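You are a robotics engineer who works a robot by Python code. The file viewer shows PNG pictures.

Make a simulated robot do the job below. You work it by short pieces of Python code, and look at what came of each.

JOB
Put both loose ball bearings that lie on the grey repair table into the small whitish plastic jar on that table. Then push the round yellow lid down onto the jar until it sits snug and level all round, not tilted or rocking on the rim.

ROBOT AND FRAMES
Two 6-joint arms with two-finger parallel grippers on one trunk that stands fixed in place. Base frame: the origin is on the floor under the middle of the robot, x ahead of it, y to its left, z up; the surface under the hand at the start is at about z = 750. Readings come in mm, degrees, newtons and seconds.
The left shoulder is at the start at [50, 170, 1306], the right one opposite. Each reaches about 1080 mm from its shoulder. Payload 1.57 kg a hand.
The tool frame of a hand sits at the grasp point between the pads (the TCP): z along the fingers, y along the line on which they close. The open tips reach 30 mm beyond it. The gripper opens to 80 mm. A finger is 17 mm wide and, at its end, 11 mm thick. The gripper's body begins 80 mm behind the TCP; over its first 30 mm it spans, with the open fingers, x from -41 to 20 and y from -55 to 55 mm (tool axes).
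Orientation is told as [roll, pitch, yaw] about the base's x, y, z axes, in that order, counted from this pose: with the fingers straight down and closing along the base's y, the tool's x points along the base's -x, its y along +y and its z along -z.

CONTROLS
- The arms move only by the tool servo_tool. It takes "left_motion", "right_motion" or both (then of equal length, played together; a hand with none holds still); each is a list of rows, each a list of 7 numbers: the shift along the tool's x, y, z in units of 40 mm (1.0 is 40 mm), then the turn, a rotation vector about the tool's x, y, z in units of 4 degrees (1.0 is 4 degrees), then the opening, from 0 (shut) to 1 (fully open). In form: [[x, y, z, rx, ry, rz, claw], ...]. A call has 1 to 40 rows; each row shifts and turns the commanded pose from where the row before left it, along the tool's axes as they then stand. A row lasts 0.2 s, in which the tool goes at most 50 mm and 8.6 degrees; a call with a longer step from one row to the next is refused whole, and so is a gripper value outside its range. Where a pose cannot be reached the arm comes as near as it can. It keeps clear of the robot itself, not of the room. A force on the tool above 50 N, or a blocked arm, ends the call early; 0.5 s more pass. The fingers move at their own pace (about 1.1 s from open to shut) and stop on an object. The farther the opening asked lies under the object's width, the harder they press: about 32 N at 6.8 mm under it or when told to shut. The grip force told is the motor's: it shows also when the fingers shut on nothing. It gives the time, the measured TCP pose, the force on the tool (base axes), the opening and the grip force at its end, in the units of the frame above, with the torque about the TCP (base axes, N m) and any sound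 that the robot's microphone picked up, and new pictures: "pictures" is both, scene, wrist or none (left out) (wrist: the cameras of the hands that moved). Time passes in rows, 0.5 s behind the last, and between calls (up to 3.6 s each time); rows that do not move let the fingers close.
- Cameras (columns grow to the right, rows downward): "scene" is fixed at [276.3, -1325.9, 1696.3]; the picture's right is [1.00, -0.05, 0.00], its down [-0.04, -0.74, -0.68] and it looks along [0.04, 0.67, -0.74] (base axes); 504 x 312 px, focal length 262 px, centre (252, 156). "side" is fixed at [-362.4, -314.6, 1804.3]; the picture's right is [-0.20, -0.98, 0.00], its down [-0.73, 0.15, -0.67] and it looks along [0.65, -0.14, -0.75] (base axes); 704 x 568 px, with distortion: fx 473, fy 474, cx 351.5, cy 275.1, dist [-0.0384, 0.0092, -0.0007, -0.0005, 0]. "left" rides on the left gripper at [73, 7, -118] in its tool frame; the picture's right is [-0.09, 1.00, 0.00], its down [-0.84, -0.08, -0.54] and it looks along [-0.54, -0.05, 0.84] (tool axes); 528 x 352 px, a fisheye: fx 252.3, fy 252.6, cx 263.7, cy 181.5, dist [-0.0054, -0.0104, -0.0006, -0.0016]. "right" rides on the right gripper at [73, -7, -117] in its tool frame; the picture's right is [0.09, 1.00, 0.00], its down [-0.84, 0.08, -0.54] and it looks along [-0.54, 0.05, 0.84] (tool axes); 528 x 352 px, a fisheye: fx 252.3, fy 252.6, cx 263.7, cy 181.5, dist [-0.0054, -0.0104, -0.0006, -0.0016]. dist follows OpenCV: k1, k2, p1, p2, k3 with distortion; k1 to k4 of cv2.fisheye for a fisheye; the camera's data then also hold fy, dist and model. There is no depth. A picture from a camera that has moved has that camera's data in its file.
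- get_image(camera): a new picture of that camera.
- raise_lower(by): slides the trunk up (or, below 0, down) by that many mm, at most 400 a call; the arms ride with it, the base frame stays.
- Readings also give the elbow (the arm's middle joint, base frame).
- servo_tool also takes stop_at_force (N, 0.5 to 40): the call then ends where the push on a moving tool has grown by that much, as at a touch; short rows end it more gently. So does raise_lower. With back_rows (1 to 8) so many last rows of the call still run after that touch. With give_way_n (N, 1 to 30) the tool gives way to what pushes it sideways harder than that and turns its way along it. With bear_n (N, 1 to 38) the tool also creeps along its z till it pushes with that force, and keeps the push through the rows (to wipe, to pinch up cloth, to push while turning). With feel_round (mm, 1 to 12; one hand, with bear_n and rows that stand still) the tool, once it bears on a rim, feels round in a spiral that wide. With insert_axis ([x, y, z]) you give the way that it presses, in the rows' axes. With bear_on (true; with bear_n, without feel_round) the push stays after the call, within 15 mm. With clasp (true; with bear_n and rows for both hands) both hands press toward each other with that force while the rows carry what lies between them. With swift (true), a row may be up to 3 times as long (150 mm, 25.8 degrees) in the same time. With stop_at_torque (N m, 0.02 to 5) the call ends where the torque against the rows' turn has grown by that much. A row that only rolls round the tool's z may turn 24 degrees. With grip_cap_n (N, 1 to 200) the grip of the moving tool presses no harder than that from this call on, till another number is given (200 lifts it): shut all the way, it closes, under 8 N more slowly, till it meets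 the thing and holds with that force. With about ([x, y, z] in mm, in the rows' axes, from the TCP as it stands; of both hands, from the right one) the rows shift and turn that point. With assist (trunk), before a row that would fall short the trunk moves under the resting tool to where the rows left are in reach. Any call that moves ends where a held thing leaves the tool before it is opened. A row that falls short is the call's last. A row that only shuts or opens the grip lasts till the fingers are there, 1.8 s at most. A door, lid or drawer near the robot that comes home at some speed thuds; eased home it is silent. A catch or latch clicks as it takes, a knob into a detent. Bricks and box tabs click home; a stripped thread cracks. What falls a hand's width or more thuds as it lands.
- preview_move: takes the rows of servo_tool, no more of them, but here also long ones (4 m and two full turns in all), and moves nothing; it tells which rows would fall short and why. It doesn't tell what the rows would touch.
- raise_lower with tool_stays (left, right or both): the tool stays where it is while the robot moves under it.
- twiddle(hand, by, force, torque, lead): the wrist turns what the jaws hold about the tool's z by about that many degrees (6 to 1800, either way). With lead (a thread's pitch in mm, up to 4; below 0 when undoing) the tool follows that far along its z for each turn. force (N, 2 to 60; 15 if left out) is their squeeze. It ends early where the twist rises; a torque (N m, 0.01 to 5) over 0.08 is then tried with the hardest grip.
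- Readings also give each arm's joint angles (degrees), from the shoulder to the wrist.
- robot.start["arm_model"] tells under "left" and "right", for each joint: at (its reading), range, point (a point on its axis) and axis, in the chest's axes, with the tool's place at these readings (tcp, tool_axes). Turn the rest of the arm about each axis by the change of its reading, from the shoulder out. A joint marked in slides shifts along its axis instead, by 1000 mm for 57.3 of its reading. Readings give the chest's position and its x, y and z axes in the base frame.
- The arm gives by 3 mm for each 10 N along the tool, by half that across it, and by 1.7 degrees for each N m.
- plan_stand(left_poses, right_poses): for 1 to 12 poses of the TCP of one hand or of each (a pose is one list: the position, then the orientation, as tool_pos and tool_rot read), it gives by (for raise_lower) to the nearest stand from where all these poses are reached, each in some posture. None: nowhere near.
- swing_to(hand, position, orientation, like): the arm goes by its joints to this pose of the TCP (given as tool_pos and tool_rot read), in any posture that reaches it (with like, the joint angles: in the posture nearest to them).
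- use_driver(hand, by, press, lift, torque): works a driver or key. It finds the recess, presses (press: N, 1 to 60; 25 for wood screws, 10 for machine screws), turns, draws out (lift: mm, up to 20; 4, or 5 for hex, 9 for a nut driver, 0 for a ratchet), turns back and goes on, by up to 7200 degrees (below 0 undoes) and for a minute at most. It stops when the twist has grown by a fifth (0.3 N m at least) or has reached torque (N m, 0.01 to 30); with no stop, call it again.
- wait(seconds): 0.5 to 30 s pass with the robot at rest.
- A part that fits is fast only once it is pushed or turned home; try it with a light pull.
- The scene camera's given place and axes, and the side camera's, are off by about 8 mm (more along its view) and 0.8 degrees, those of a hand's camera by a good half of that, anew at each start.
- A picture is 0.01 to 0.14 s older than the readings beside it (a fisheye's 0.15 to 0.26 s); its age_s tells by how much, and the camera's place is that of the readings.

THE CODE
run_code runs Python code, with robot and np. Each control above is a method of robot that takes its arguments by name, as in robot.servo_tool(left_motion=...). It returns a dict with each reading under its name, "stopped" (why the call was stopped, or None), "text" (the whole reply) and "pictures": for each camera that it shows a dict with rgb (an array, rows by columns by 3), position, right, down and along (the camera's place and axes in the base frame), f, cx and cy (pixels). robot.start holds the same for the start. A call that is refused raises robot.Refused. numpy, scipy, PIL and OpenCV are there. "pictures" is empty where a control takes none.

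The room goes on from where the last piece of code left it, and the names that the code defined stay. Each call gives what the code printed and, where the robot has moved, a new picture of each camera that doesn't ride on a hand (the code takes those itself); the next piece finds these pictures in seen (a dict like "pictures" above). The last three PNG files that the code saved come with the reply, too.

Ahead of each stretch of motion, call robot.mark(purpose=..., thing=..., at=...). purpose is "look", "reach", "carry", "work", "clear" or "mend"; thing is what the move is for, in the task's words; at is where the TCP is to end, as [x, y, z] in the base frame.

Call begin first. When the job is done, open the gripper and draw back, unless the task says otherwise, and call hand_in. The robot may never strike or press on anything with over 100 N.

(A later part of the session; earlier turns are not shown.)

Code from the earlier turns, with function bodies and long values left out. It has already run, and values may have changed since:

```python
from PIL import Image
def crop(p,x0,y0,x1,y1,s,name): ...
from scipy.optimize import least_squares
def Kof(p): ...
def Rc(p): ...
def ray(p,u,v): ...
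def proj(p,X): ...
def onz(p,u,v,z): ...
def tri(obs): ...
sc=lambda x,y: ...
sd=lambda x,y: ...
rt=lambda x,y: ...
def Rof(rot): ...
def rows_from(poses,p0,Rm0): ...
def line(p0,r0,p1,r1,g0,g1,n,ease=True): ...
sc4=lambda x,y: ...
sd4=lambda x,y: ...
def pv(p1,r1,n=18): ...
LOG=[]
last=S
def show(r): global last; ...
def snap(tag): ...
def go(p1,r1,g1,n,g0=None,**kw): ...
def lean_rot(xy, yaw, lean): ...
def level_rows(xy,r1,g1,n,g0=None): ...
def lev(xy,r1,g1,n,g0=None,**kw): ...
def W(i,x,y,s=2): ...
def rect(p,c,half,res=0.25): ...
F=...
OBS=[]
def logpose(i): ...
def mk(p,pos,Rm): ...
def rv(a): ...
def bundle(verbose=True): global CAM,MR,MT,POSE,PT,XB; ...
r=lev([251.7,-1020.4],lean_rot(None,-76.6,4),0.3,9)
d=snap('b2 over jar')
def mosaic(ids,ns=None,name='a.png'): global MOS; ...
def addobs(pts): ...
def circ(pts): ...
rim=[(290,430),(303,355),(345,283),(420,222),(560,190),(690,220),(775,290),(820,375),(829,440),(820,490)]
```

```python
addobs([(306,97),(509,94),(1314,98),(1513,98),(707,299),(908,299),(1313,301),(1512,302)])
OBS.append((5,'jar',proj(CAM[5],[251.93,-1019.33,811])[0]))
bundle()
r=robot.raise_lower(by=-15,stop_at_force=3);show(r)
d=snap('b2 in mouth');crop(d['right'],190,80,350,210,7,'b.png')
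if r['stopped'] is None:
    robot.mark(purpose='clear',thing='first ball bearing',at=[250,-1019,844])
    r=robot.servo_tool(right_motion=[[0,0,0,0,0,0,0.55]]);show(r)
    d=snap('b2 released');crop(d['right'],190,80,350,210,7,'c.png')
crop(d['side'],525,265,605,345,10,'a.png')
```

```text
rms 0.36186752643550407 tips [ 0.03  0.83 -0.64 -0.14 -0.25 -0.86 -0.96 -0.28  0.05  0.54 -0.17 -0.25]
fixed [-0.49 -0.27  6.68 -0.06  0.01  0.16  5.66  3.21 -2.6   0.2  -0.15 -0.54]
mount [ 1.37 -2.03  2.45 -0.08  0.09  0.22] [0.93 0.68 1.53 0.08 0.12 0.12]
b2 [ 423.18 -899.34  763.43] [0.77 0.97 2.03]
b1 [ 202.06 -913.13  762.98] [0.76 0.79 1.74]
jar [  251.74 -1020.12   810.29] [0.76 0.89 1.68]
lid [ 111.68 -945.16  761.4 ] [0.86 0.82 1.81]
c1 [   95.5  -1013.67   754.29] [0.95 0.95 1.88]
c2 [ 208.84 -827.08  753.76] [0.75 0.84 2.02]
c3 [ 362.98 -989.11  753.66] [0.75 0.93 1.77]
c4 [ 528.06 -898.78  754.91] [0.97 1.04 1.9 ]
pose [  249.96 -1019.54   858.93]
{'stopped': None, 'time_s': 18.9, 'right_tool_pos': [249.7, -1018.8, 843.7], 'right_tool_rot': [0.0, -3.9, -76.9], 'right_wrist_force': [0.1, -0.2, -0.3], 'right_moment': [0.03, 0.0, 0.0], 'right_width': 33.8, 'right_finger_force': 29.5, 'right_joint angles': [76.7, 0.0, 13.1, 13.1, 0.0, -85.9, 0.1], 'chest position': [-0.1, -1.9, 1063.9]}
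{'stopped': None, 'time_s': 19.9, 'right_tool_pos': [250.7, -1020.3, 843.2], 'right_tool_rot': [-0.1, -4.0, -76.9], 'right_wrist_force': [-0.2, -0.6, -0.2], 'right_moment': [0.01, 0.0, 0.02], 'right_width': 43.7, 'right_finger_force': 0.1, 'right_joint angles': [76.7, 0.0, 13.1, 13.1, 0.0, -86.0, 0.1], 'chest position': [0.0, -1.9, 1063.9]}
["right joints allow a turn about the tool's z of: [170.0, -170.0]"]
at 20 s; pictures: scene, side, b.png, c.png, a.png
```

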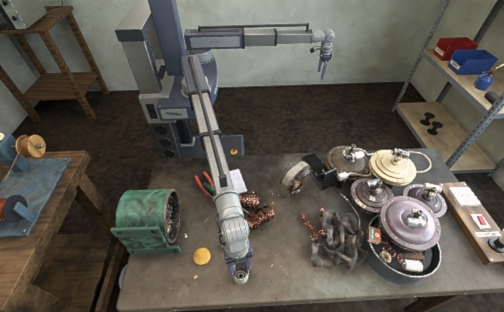

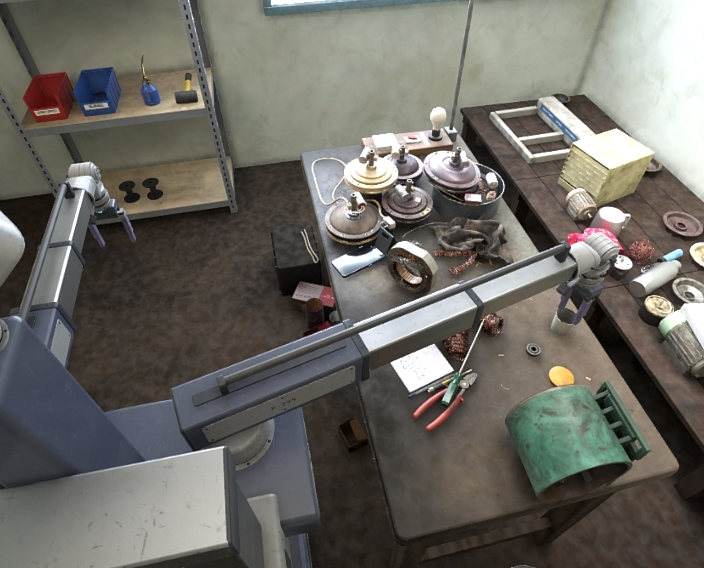

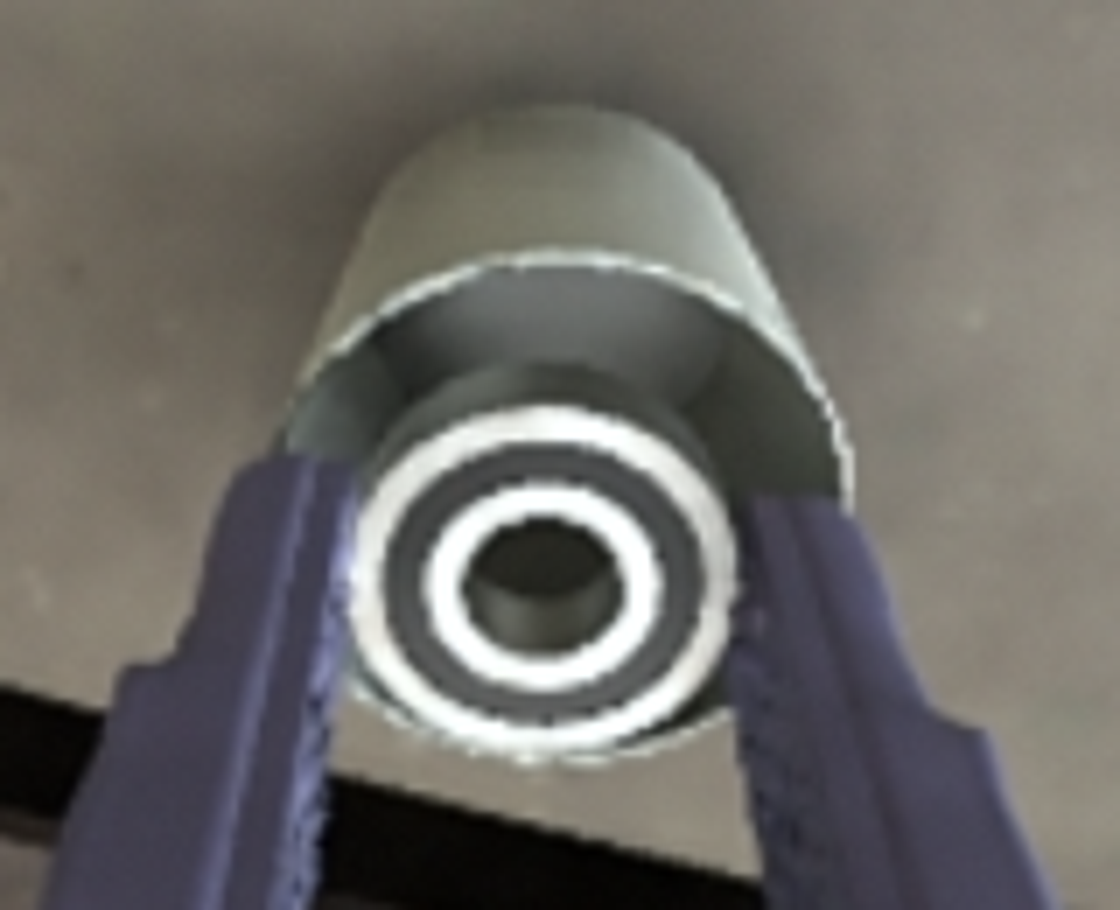

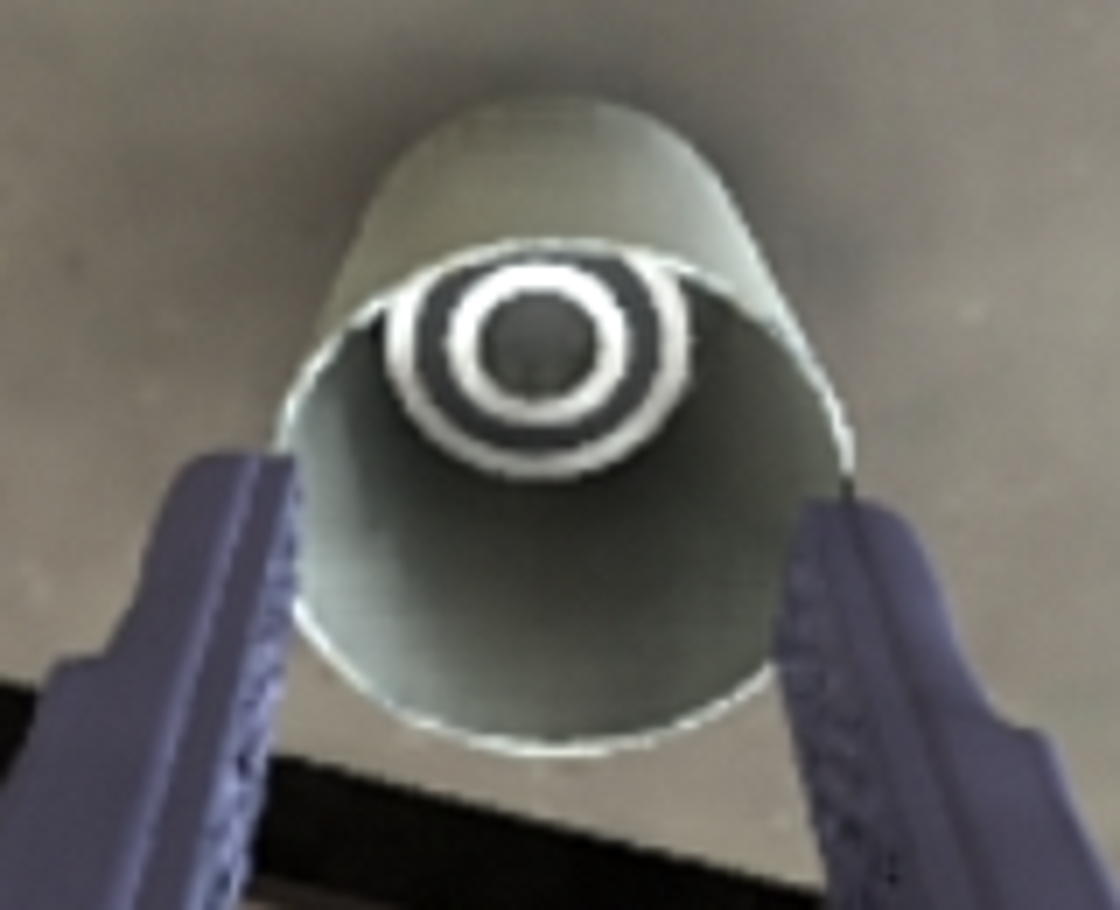

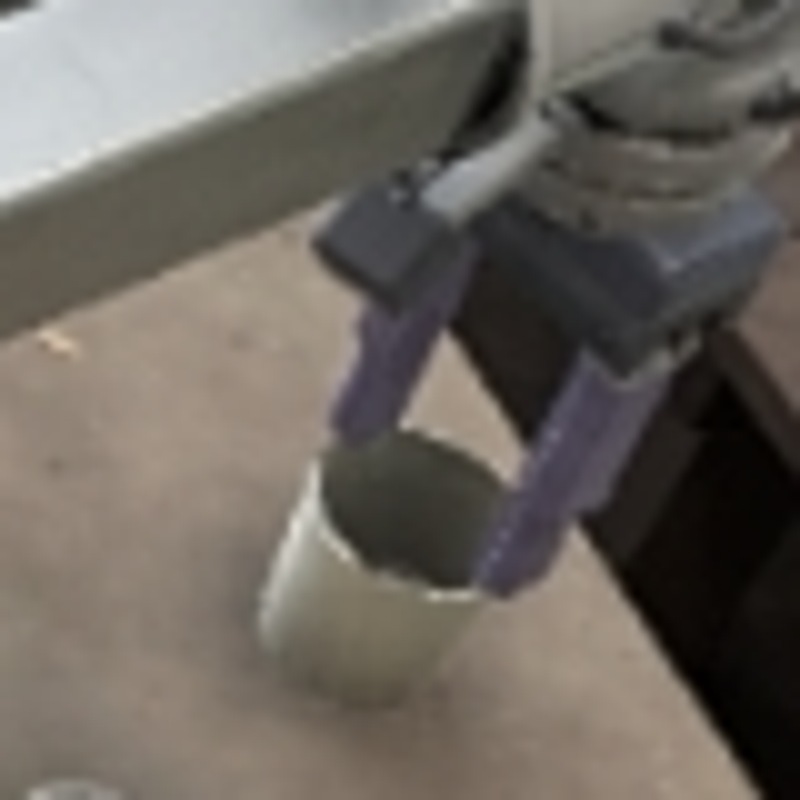

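```python
robot.mark(purpose='clear',thing='jar',at=[250,-1020,853])
r=robot.raise_lower(by=10);show(r)
d=snap('clear of jar');crop(d['right'],190,80,350,210,7,'b.png')
robot.mark(purpose='reach',thing='second ball bearing',at=[202,-912,785])
r=lev([202,-911.7],lean_rot(None,-78.2,4),0.7,7,g0=0.55)
d=snap('over b1');crop(d['right'],0,0,528,352,2,'c.png')
bundle(False);mosaic([7,8,9])
```

```text
{'stopped': None, 'time_s': 20.8, 'right_tool_pos': [249.6, -1019.6, 852.4], 'right_tool_rot': [0.0, -4.0, -76.9], 'right_wrist_force': [-0.2, 0.5, -0.9], 'right_moment': [-0.03, -0.04, 0.01], 'right_width': 43.7, 'right_finger_force': 0.0, 'right_joint angles': [76.8, 0.0, 13.1, 13.1, 0.0, -86.0, 0.1], 'chest position': [0.8, -0.5, 1074.3]}
{'stopped': None, 'time_s': 22.5, 'right_tool_pos': [202.8, -911.4, 853.1], 'right_tool_rot': [0.1, -3.8, -77.9], 'right_wrist_force': [0.1, 0.0, -0.3], 'right_moment': [-0.01, -0.01, -0.03], 'right_width': 55.8, 'right_finger_force': 0.0, 'right_joint angles': [78.4, 0.0, 9.8, 9.8, 0.1, -86.0, -0.5], 'chest position': [0.7, -0.3, 1074.3]}
["right joints allow a turn about the tool's z of: [170.0, -170.0]"]
at 22 s; pictures: scene, side, b.png, c.png, a.png
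```

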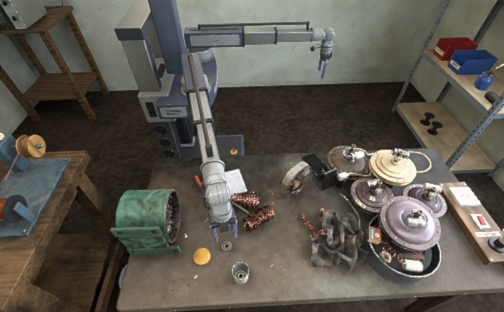

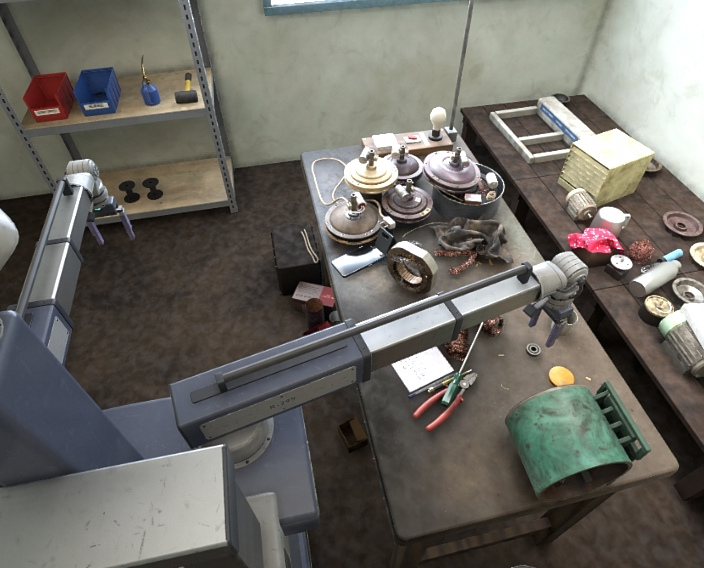

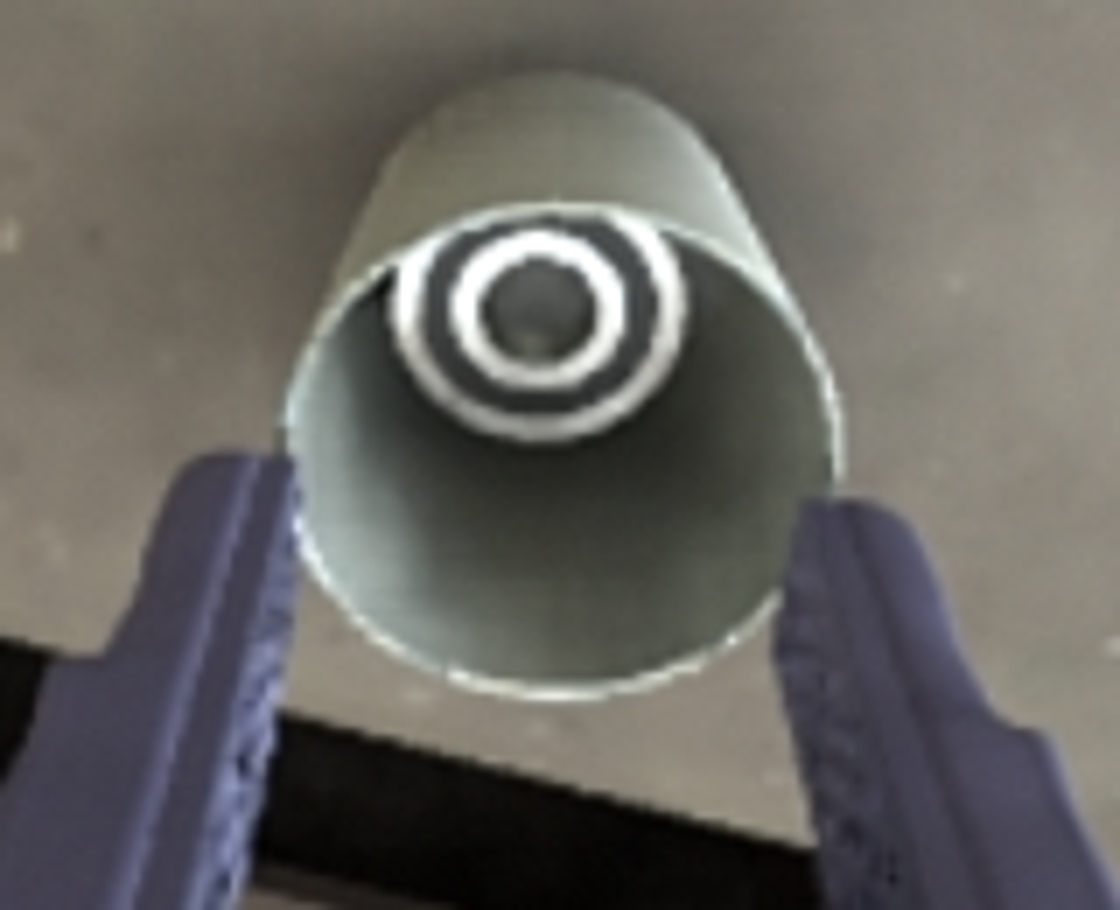

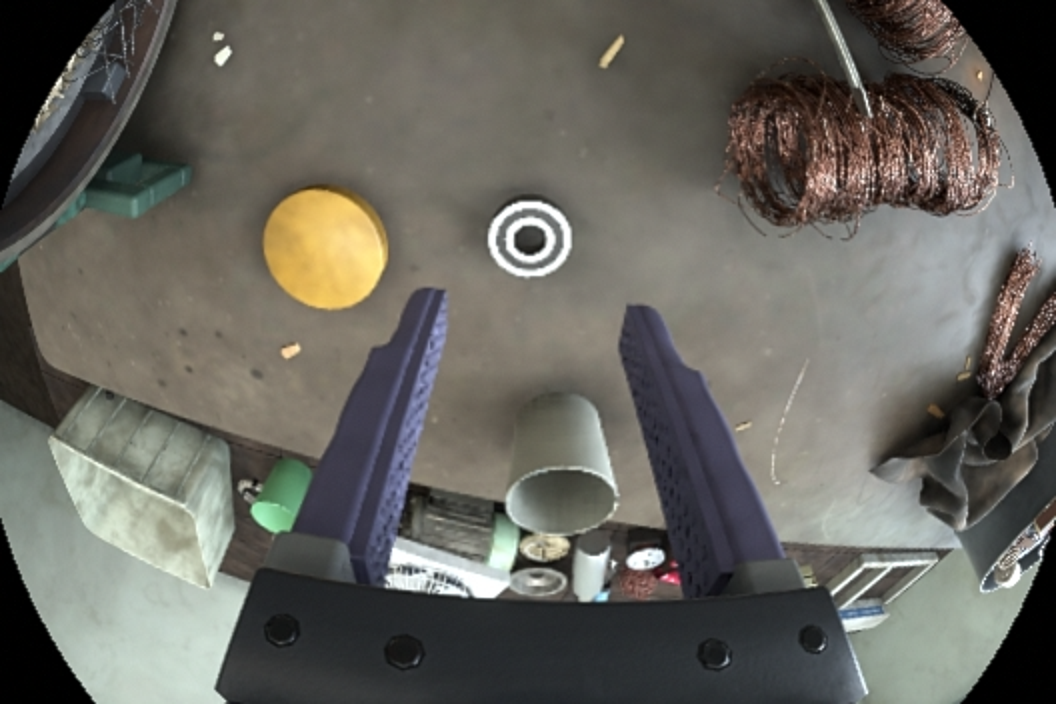

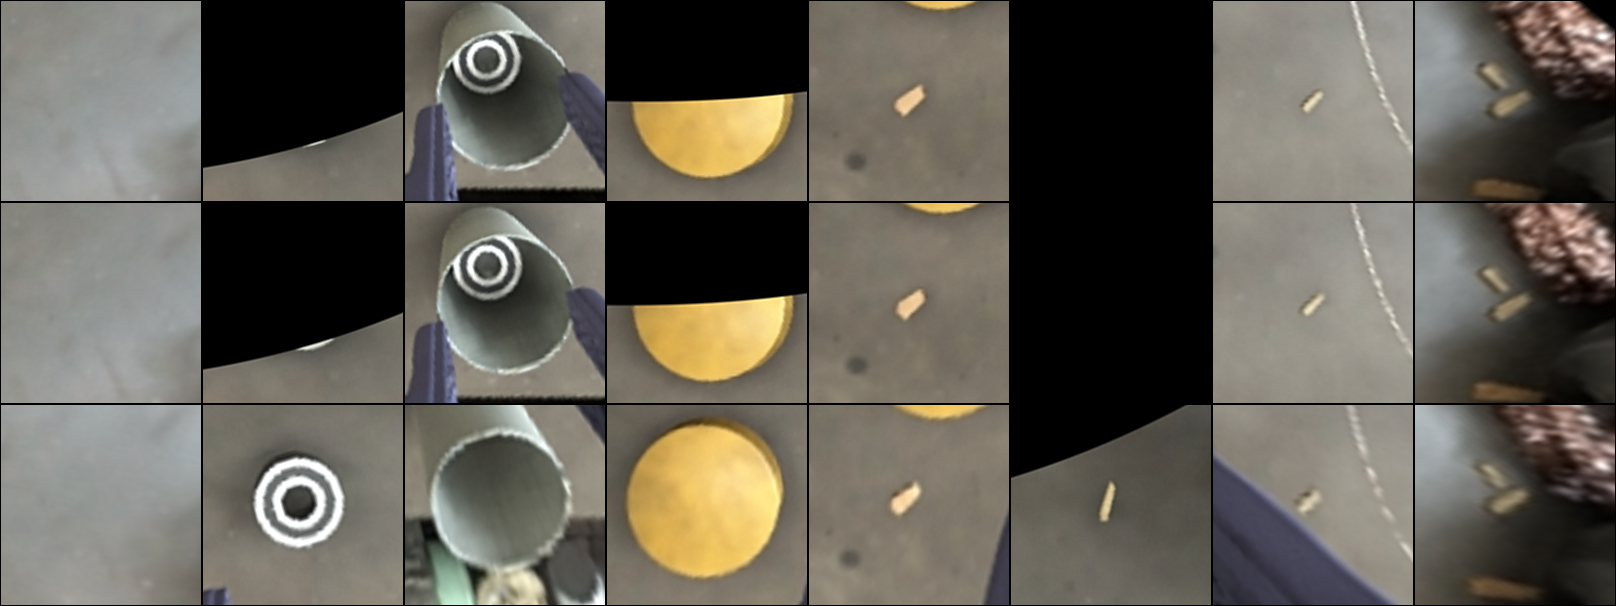

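```python
F['jar2']=[251.7,-1020,810.3]
addobs([(708,102),(910,100),(1312,101),(1510,102),(709,305),(911,304),(1312,304),(1511,305),(299,502),(703,501),(906,498),(1108,502),(1309,501),(1509,500)])
bundle()
robot.mark(purpose='reach',thing='second ball bearing',at=[202,-912,785])
r=robot.raise_lower(by=-68,stop_at_force=5);show(r)
d=snap('at b1')
if r['stopped'] is None:
    r=robot.servo_tool(right_motion=[[0,0,0,0,0,0,0.3]]);show(r)
d=snap('grip b1')
crop(d['right'],0,0,528,352,2,'c.png')
crop(d['right'],190,90,350,200,7,'b.png')
crop(d['right'],90,105,190,205,10,'a.png')
```

```text
rms 0.40694463350890125 tips [ 0.01  0.78 -0.68 -0.24 -0.27 -1.01 -1.01 -0.39 -0.08  0.55 -0.14 -0.25]
fixed [-0.55 -0.9   8.22 -0.1  -0.02  0.22  3.47  3.8  -0.11  0.27 -0.17 -0.57]
mount [ 1.11 -2.1   2.83 -0.13  0.12  0.21] [0.87 0.65 1.48 0.07 0.12 0.1 ]
b2 [ 423.43 -899.47  762.33] [0.76 0.94 1.97]
b1 [ 201.74 -913.48  761.6 ] [0.64 0.74 1.63]
jar [  251.69 -1020.55   809.11] [0.71 0.84 1.61]
lid [ 111.03 -945.58  759.59] [0.71 0.75 1.68]
c1 [   94.7  -1014.24   752.12] [0.79 0.85 1.74]
c2 [ 208.83 -827.1   752.62] [0.64 0.73 1.86]
c3 [ 363.19 -989.36  752.61] [0.72 0.85 1.69]
c4 [ 528.49 -898.82  753.85] [0.91 0.97 1.81]
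jar2 [  251.7 -1020.    810.3] [100. 100. 100.]
pose [ 202.95 -912.45  853.32]
{'stopped': None, 'time_s': 27.3, 'right_tool_pos': [201.9, -911.4, 785.2], 'right_tool_rot': [0.1, -3.8, -77.9], 'right_wrist_force': [-0.5, 0.3, 0.1], 'right_moment': [0.01, -0.01, 0.04], 'right_width': 55.8, 'right_finger_force': 0.0, 'right_joint angles': [78.4, 0.0, 9.8, 9.8, 0.1, -86.1, -0.6], 'chest position': [0.6, -1.5, 1006.7]}
{'stopped': None, 'time_s': 28.3, 'right_tool_pos': [202.2, -911.2, 785.3], 'right_tool_rot': [0.1, -3.8, -77.9], 'right_wrist_force': [0.9, 0.5, 0.7], 'right_moment': [0.02, -0.04, -0.02], 'right_width': 33.6, 'right_finger_force': 31.5, 'right_joint angles': [78.4, 0.0, 9.8, 9.8, 0.1, -86.1, -0.5], 'chest position': [0.6, -1.5, 1006.8]}
["right joints allow a turn about the tool's z of: [170.0, -170.0]"]
at 28 s; pictures: scene, side, c.png, b.png, a.png
```

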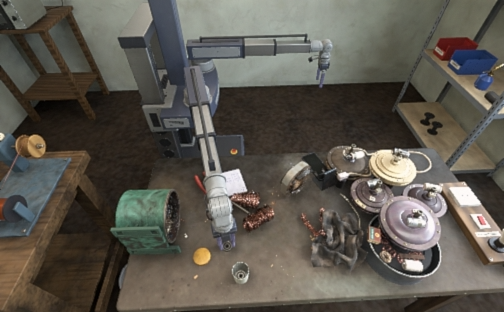

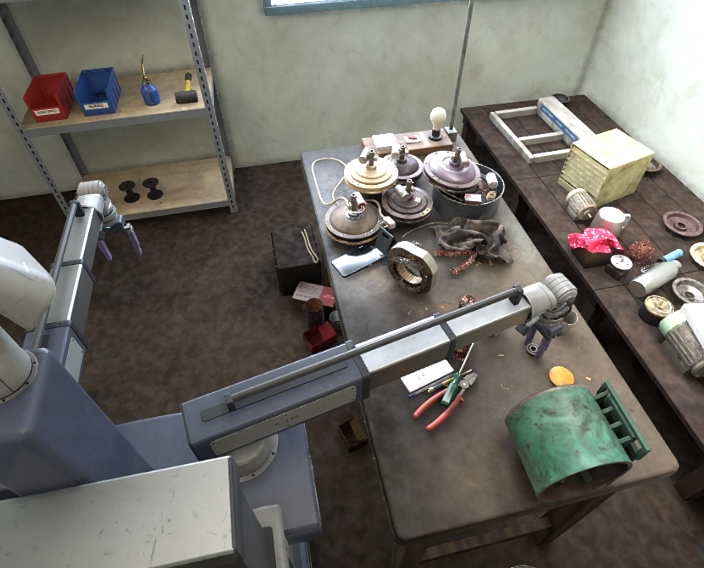

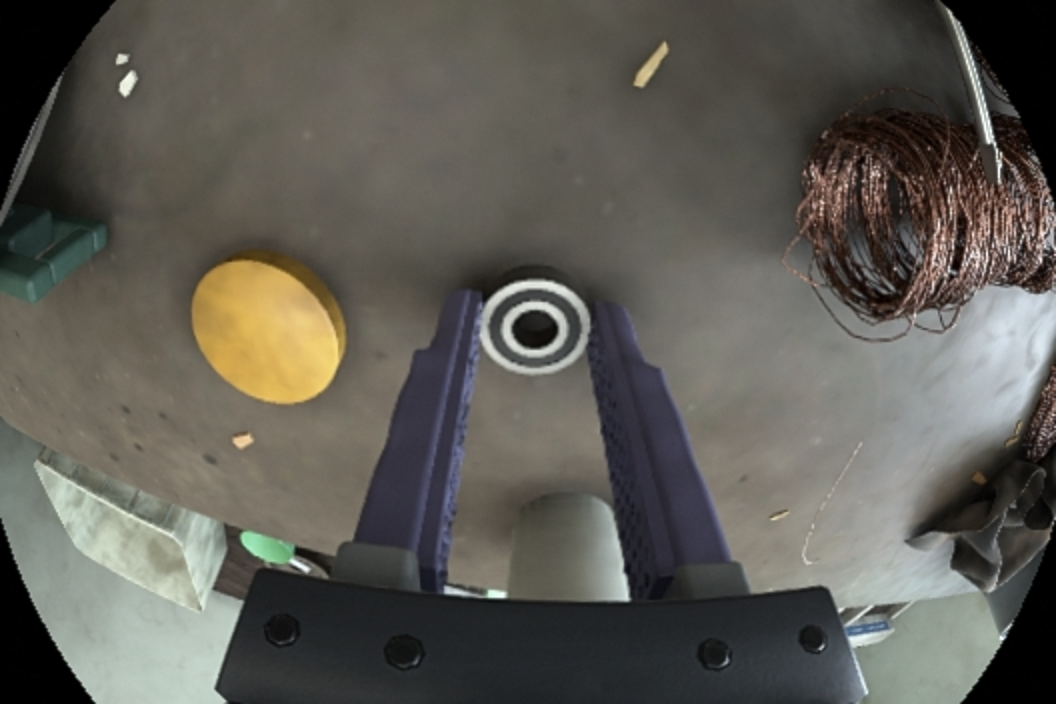

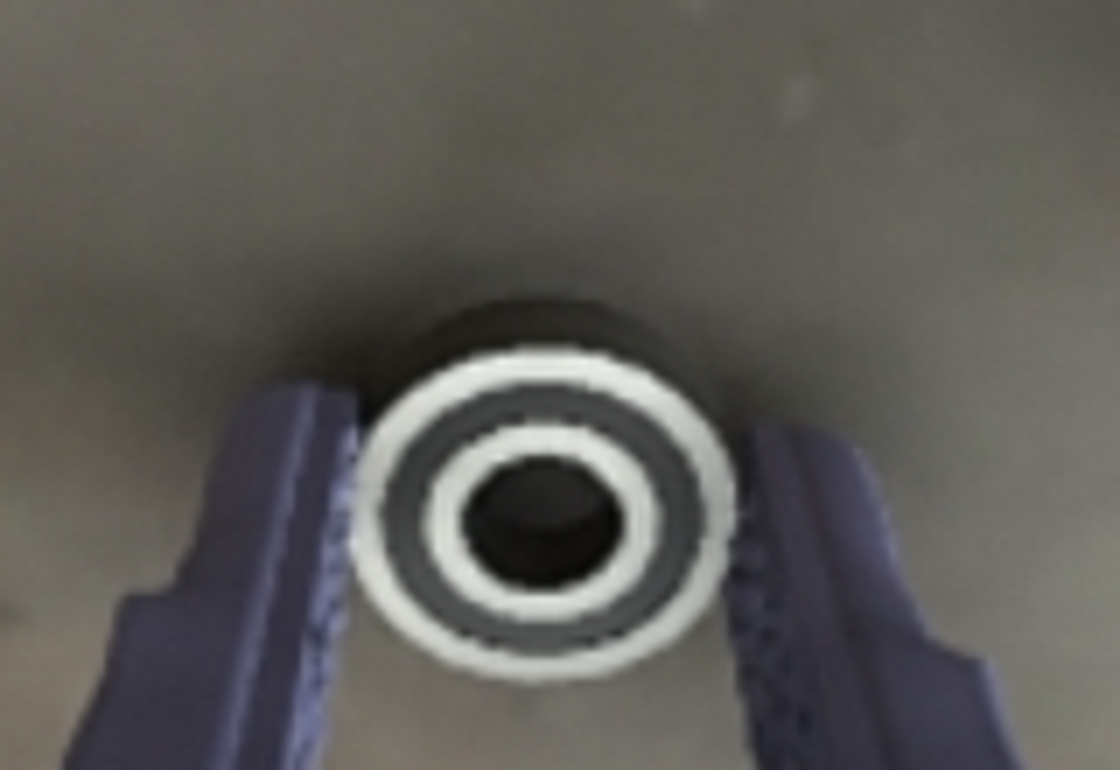

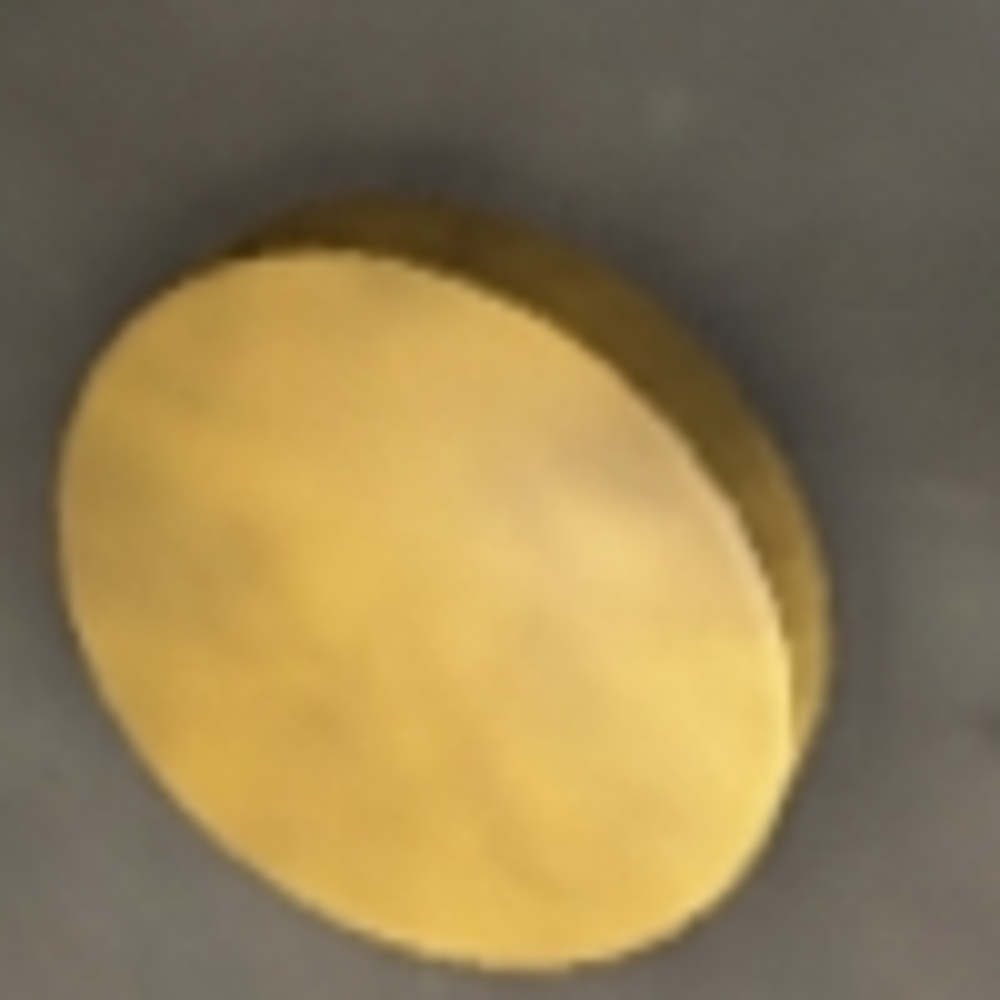

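```python
robot.mark(purpose='carry',thing='second ball bearing',at=[251,-1019,843])
r=robot.raise_lower(by=69);show(r)
r=lev([251.3,-1019],lean_rot(None,-76.6,3.9),0.3,7)
d=snap('b1 over jar')
crop(d['right'],190,80,350,210,7,'b.png')
```

```text
{'stopped': None, 'time_s': 29.7, 'right_tool_pos': [202.4, -910.2, 853.9], 'right_tool_rot': [0.1, -3.8, -77.9], 'right_wrist_force': [0.5, -0.4, -0.1], 'right_moment': [-0.01, 0.0, -0.02], 'right_width': 33.4, 'right_finger_force': 31.6, 'right_joint angles': [78.4, 0.0, 9.8, 9.8, 0.1, -86.2, -0.5], 'chest position': [0.2, -1.0, 1074.2]}
{'stopped': None, 'time_s': 31.6, 'right_tool_pos': [250.1, -1020.0, 854.4], 'right_tool_rot': [0.4, -4.1, -77.0], 'right_wrist_force': [0.0, 0.3, -0.4], 'right_moment': [0.01, 0.03, 0.01], 'right_width': 33.4, 'right_finger_force': 31.0, 'right_joint angles': [76.8, 0.0, 13.0, 13.0, 0.3, -85.8, 0.1], 'chest position': [0.2, -1.1, 1074.3]}
["right joints allow a turn about the tool's z of: [0.0, 0.0]"]
at 32 s; pictures: scene, side, b.png
```

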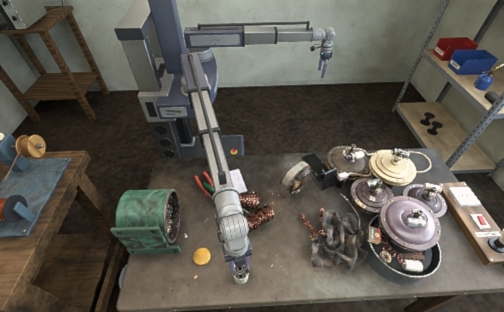

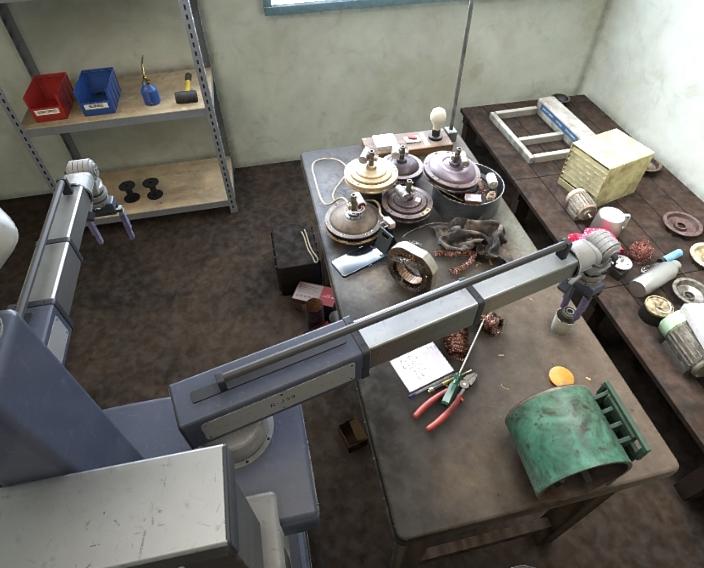

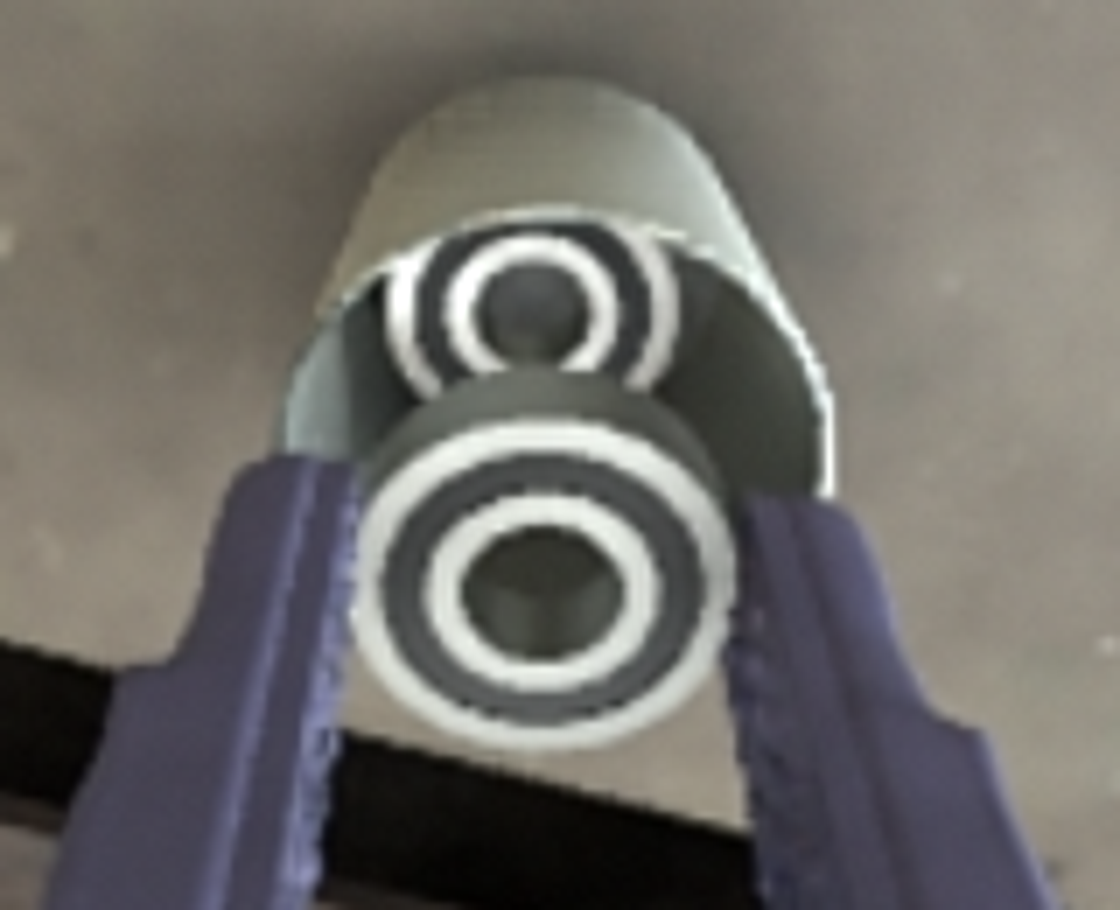

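```python
r=robot.raise_lower(by=-11,stop_at_force=3);show(r)
if r['stopped'] is None:
    robot.mark(purpose='clear',thing='second ball bearing',at=[250,-1020,853])
    r=robot.servo_tool(right_motion=[[0,0,0,0,0,0,0.55]]);show(r)
    d=snap('b1 released');crop(d['right'],190,80,350,210,7,'c.png')
    r=robot.raise_lower(by=10);show(r)
    d=snap('clear2');crop(d['right'],190,80,350,210,7,'b.png')
for dz in [-5,-4,-3,-2,-1,0,1,2,3,4,5]:
    Rm=Rof(last['right_tool_rot']);v=Rm.T@[0,0,dz]/40
    print(dz,robot.preview_move(right_motion=[[*v,0,0,0,.55]])['text'][:130])
```

```text
{'stopped': None, 'time_s': 32.8, 'right_tool_pos': [249.2, -1019.4, 843.7], 'right_tool_rot': [0.4, -4.1, -77.1], 'right_wrist_force': [0.2, 0.0, -0.8], 'right_moment': [-0.01, 0.01, -0.01], 'right_width': 33.4, 'right_finger_force': 31.1, 'right_joint angles': [76.9, 0.0, 13.1, 13.1, 0.4, -85.8, 0.1], 'chest position': [0.5, -2.3, 1064.6]}
{'stopped': None, 'time_s': 33.5, 'right_tool_pos': [250.5, -1020.3, 842.4], 'right_tool_rot': [0.4, -4.0, -77.0], 'right_wrist_force': [0.2, 0.0, 0.4], 'right_moment': [0.01, -0.02, 0.0], 'right_width': 44.4, 'right_finger_force': 0.1, 'right_joint angles': [76.8, 0.0, 13.1, 13.1, 0.4, -85.9, 0.1], 'chest position': [-0.1, -0.7, 1063.6]}
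["right joints allow a turn about the tool's z of: [170.0, -170.0]"]
{'stopped': None, 'time_s': 34.4, 'right_tool_pos': [251.8, -1019.5, 853.6], 'right_tool_rot': [0.4, -4.0, -77.0], 'right_wrist_force': [0.3, 0.1, -1.7], 'right_moment': [0.02, -0.01, 0.02], 'right_width': 44.4, 'right_finger_force': 0.1, 'right_joint angles': [76.9, 0.0, 13.1, 13.1, 0.4, -85.9, 0.0], 'chest position': [-0.4, -1.0, 1073.4]}
-5 right hand would fall short: row 1 (row 1: the arm is stretched; short by 5.0 mm and 0.0 degrees; no clear posture reaches the las
-4 right hand would fall short: row 1 (row 1: the arm is stretched; short by 4.0 mm and 0.0 degrees; no clear posture reaches the las
-3 every row is in reach
-2 every row is in reach
-1 every row is in reach
0 every row is in reach
1 every row is in reach
2 every row is in reach
3 right hand would fall short: row 1 (row 1: the arm is stretched; short by 3.0 mm and 0.0 degrees; no clear posture reaches the las
4 right hand would fall short: row 1 (row 1: the arm is stretched; short by 4.0 mm and 0.0 degrees; no clear posture reaches the las
5 right hand would fall short: row 1 (row 1: the arm is stretched; short by 5.0 mm and 0.0 degrees; no clear posture reaches the las
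at 34 s; pictures: scene, side, c.png, b.png
```

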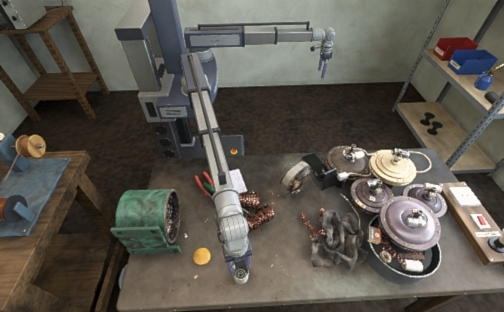

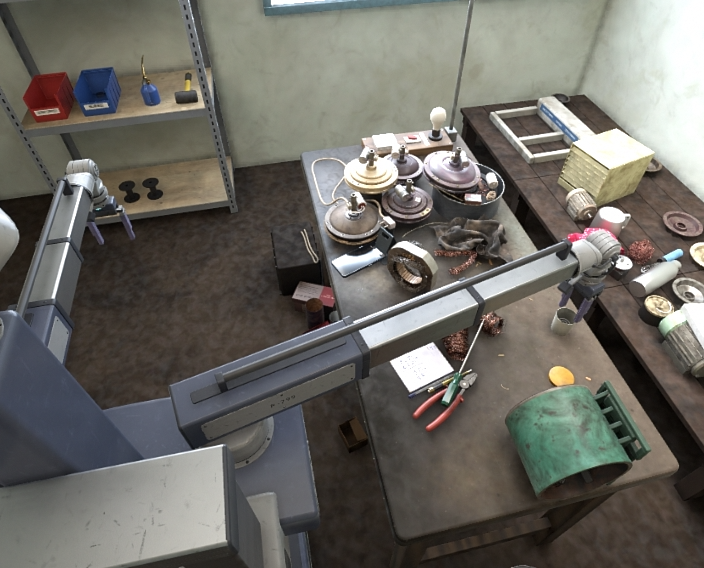

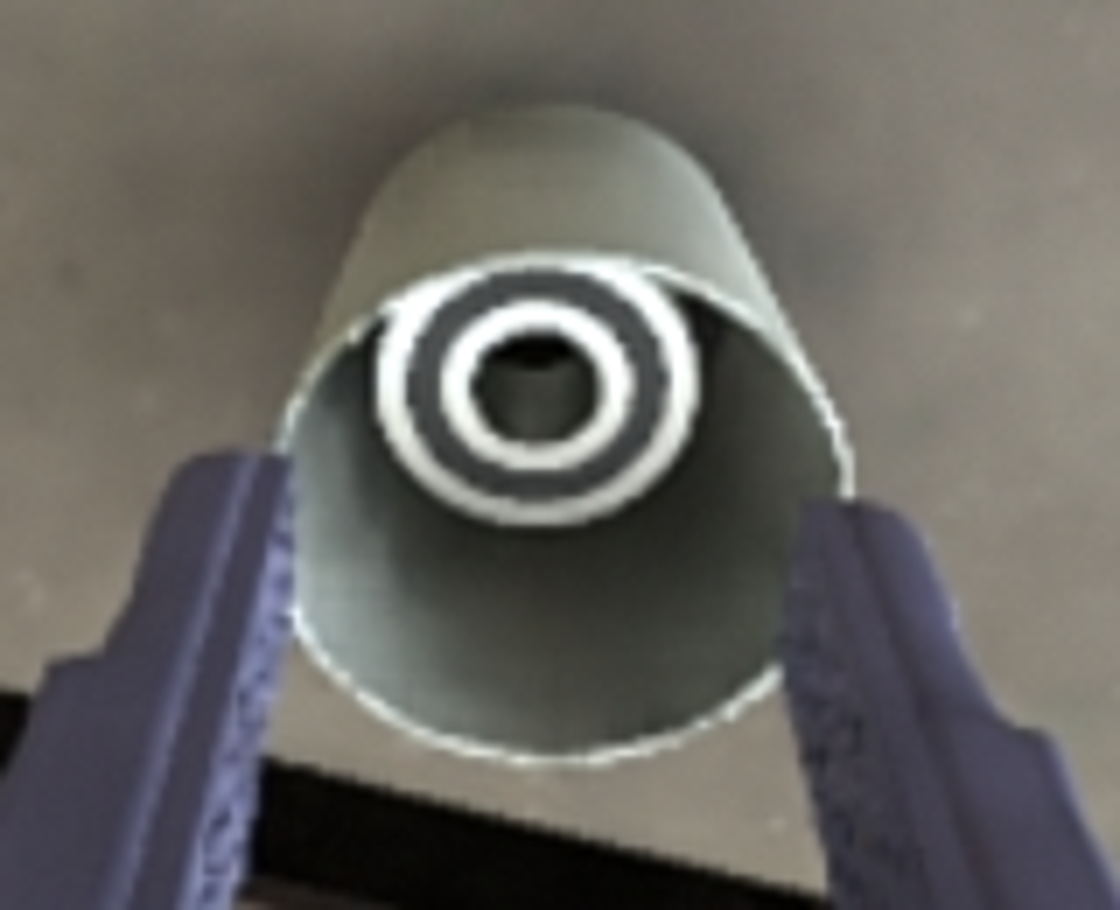

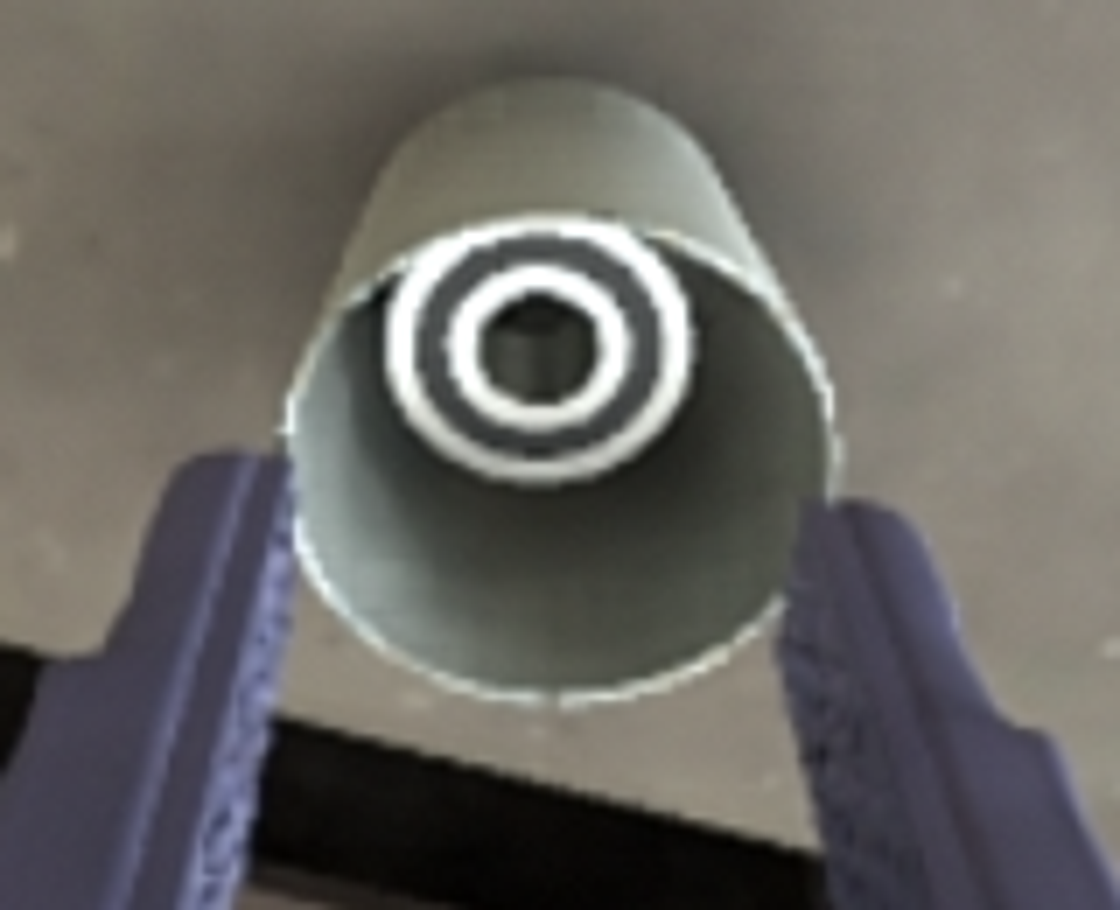

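```python
from scipy.ndimage import map_coordinates
print([(i,L['tag']) for i,L in enumerate(LOG)])
bundle(False)
def edgefit(cam,c,r0,kind,ang=None,w=2.5):
    im=np.asarray(cam['rgb']).astype(float)
    ch=im.mean(2) if kind=='ridge' else (im[...,0] if kind=='red' else im[...,0]-im[...,2])
    c=np.array(c,float);ang=np.arange(0,360,4) if ang is None else np.array(ang)
    for it in range(3):
        rs=np.arange(r0-w,r0+w,.05);pts=[]
        for a in np.radians(ang):
            X=np.c_[c[0]+rs*np.cos(a),c[1]+rs*np.sin(a),np.full(len(rs),c[2])];uv=proj(cam,X)
            v=map_coordinates(ch,[uv[:,1],uv[:,0]],order=3,mode='nearest')
            if kind=='ridge':
                k=np.argmax(v)
                if v[k]-max(v[0],v[-1])<20: continue
            else: k=np.argmin(np.gradient(v))
            pts.append(X[k,:2])
        pts=np.array(pts)
        s=least_squares(lambda x:np.linalg.norm(pts-x[:2],axis=1)-x[2],[c[0],c[1],r0],loss='cauchy',f_scale=.2)
        c[:2]=s.x[:2];r0=s.x[2];w=1.5
    return c,round(r0,2),round(float(np.median(np.abs(s.fun))),2),len(pts)
OBS=[o for o in OBS if not(o[1]=='lid' and o[0]==9)]
for i in [9,10,11]:
    e=edgefit(CAM[i],PT['lid'],30,'red');print('lid',i,e);OBS.append((i,'lid',proj(CAM[i],e[0])[0]))
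for i in [7,8,9,13,14]:
    e=edgefit(CAM[i],PT['jar'],27.5,'ridge');print('jar',i,e);OBS.append((i,'jar',proj(CAM[i],e[0])[0]))
del F['jar2']
bundle();mosaic([10,11,12,13,14])
print('foot',tri([W(9,191,167),W(11,106,223)]),tri([W(9,137,200),W(11,33,277)]))
```

```text
[(0, 'start'), (1, 'over b2'), (2, 'over b2'), (3, 'near b2'), (4, 'grip b2'), (5, 'b2 over jar'), (6, 'b2 in mouth'), (7, 'b2 released'), (8, 'clear of jar'), (9, 'over b1'), (10, 'at b1'), (11, 'grip b1'), (12, 'b1 over jar'), (13, 'b1 released'), (14, 'clear2')]
lid 9 (array([ 110.74, -945.72,  759.59]), np.float64(30.46), 0.1, 90)
lid 10 (array([ 111.56, -945.55,  759.59]), np.float64(30.44), 0.1, 90)
lid 11 (array([ 111.14, -946.46,  759.59]), np.float64(30.62), 0.1, 90)
jar 7 (array([  252.3 , -1020.42,   809.11]), np.float64(27.53), 0.1, 59)
jar 8 (array([  252.25, -1020.66,   809.11]), np.float64(27.5), 0.13, 70)
jar 9 (array([  251.76, -1020.3 ,   809.11]), np.float64(27.27), 0.25, 54)
jar 13 (array([  252.29, -1021.72,   809.11]), np.float64(27.51), 0.13, 62)
jar 14 (array([  253.32, -1021.78,   809.11]), np.float64(27.39), 0.1, 69)
rms 0.419691903956195 tips [ 0.08  0.86 -0.62 -0.15 -0.27 -0.87 -0.99 -0.25 -0.02  0.59 -0.3  -0.18]
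fixed [ 0.09 -0.67  8.41 -0.1  -0.01  0.27  3.55  3.78 -0.17  0.23 -0.16 -0.52]
mount [ 1.5  -2.19  2.34 -0.13  0.09  0.15] [0.83 0.64 1.45 0.07 0.11 0.1 ]
b2 [ 423.5  -899.24  762.97] [0.76 0.92 1.92]
b1 [ 201.9  -913.47  762.24] [0.63 0.72 1.55]
jar [  252.14 -1020.37   809.87] [0.67 0.79 1.54]
lid [ 111.26 -945.64  760.35] [0.66 0.73 1.53]
c1 [   94.97 -1014.23   752.89] [0.76 0.82 1.65]
c2 [ 208.9  -827.09  753.25] [0.63 0.72 1.8 ]
c3 [ 363.34 -989.18  753.21] [0.71 0.83 1.62]
c4 [ 528.53 -898.47  754.49] [0.91 0.94 1.75]
pose [  249.68 -1019.69   852.62]
foot (array([  28.85, -921.68,  751.19]), [0.9, 0.9]) (array([  28.61, -921.71,  796.41]), [0.3, 0.3])
at 34 s; pictures: a.png
```

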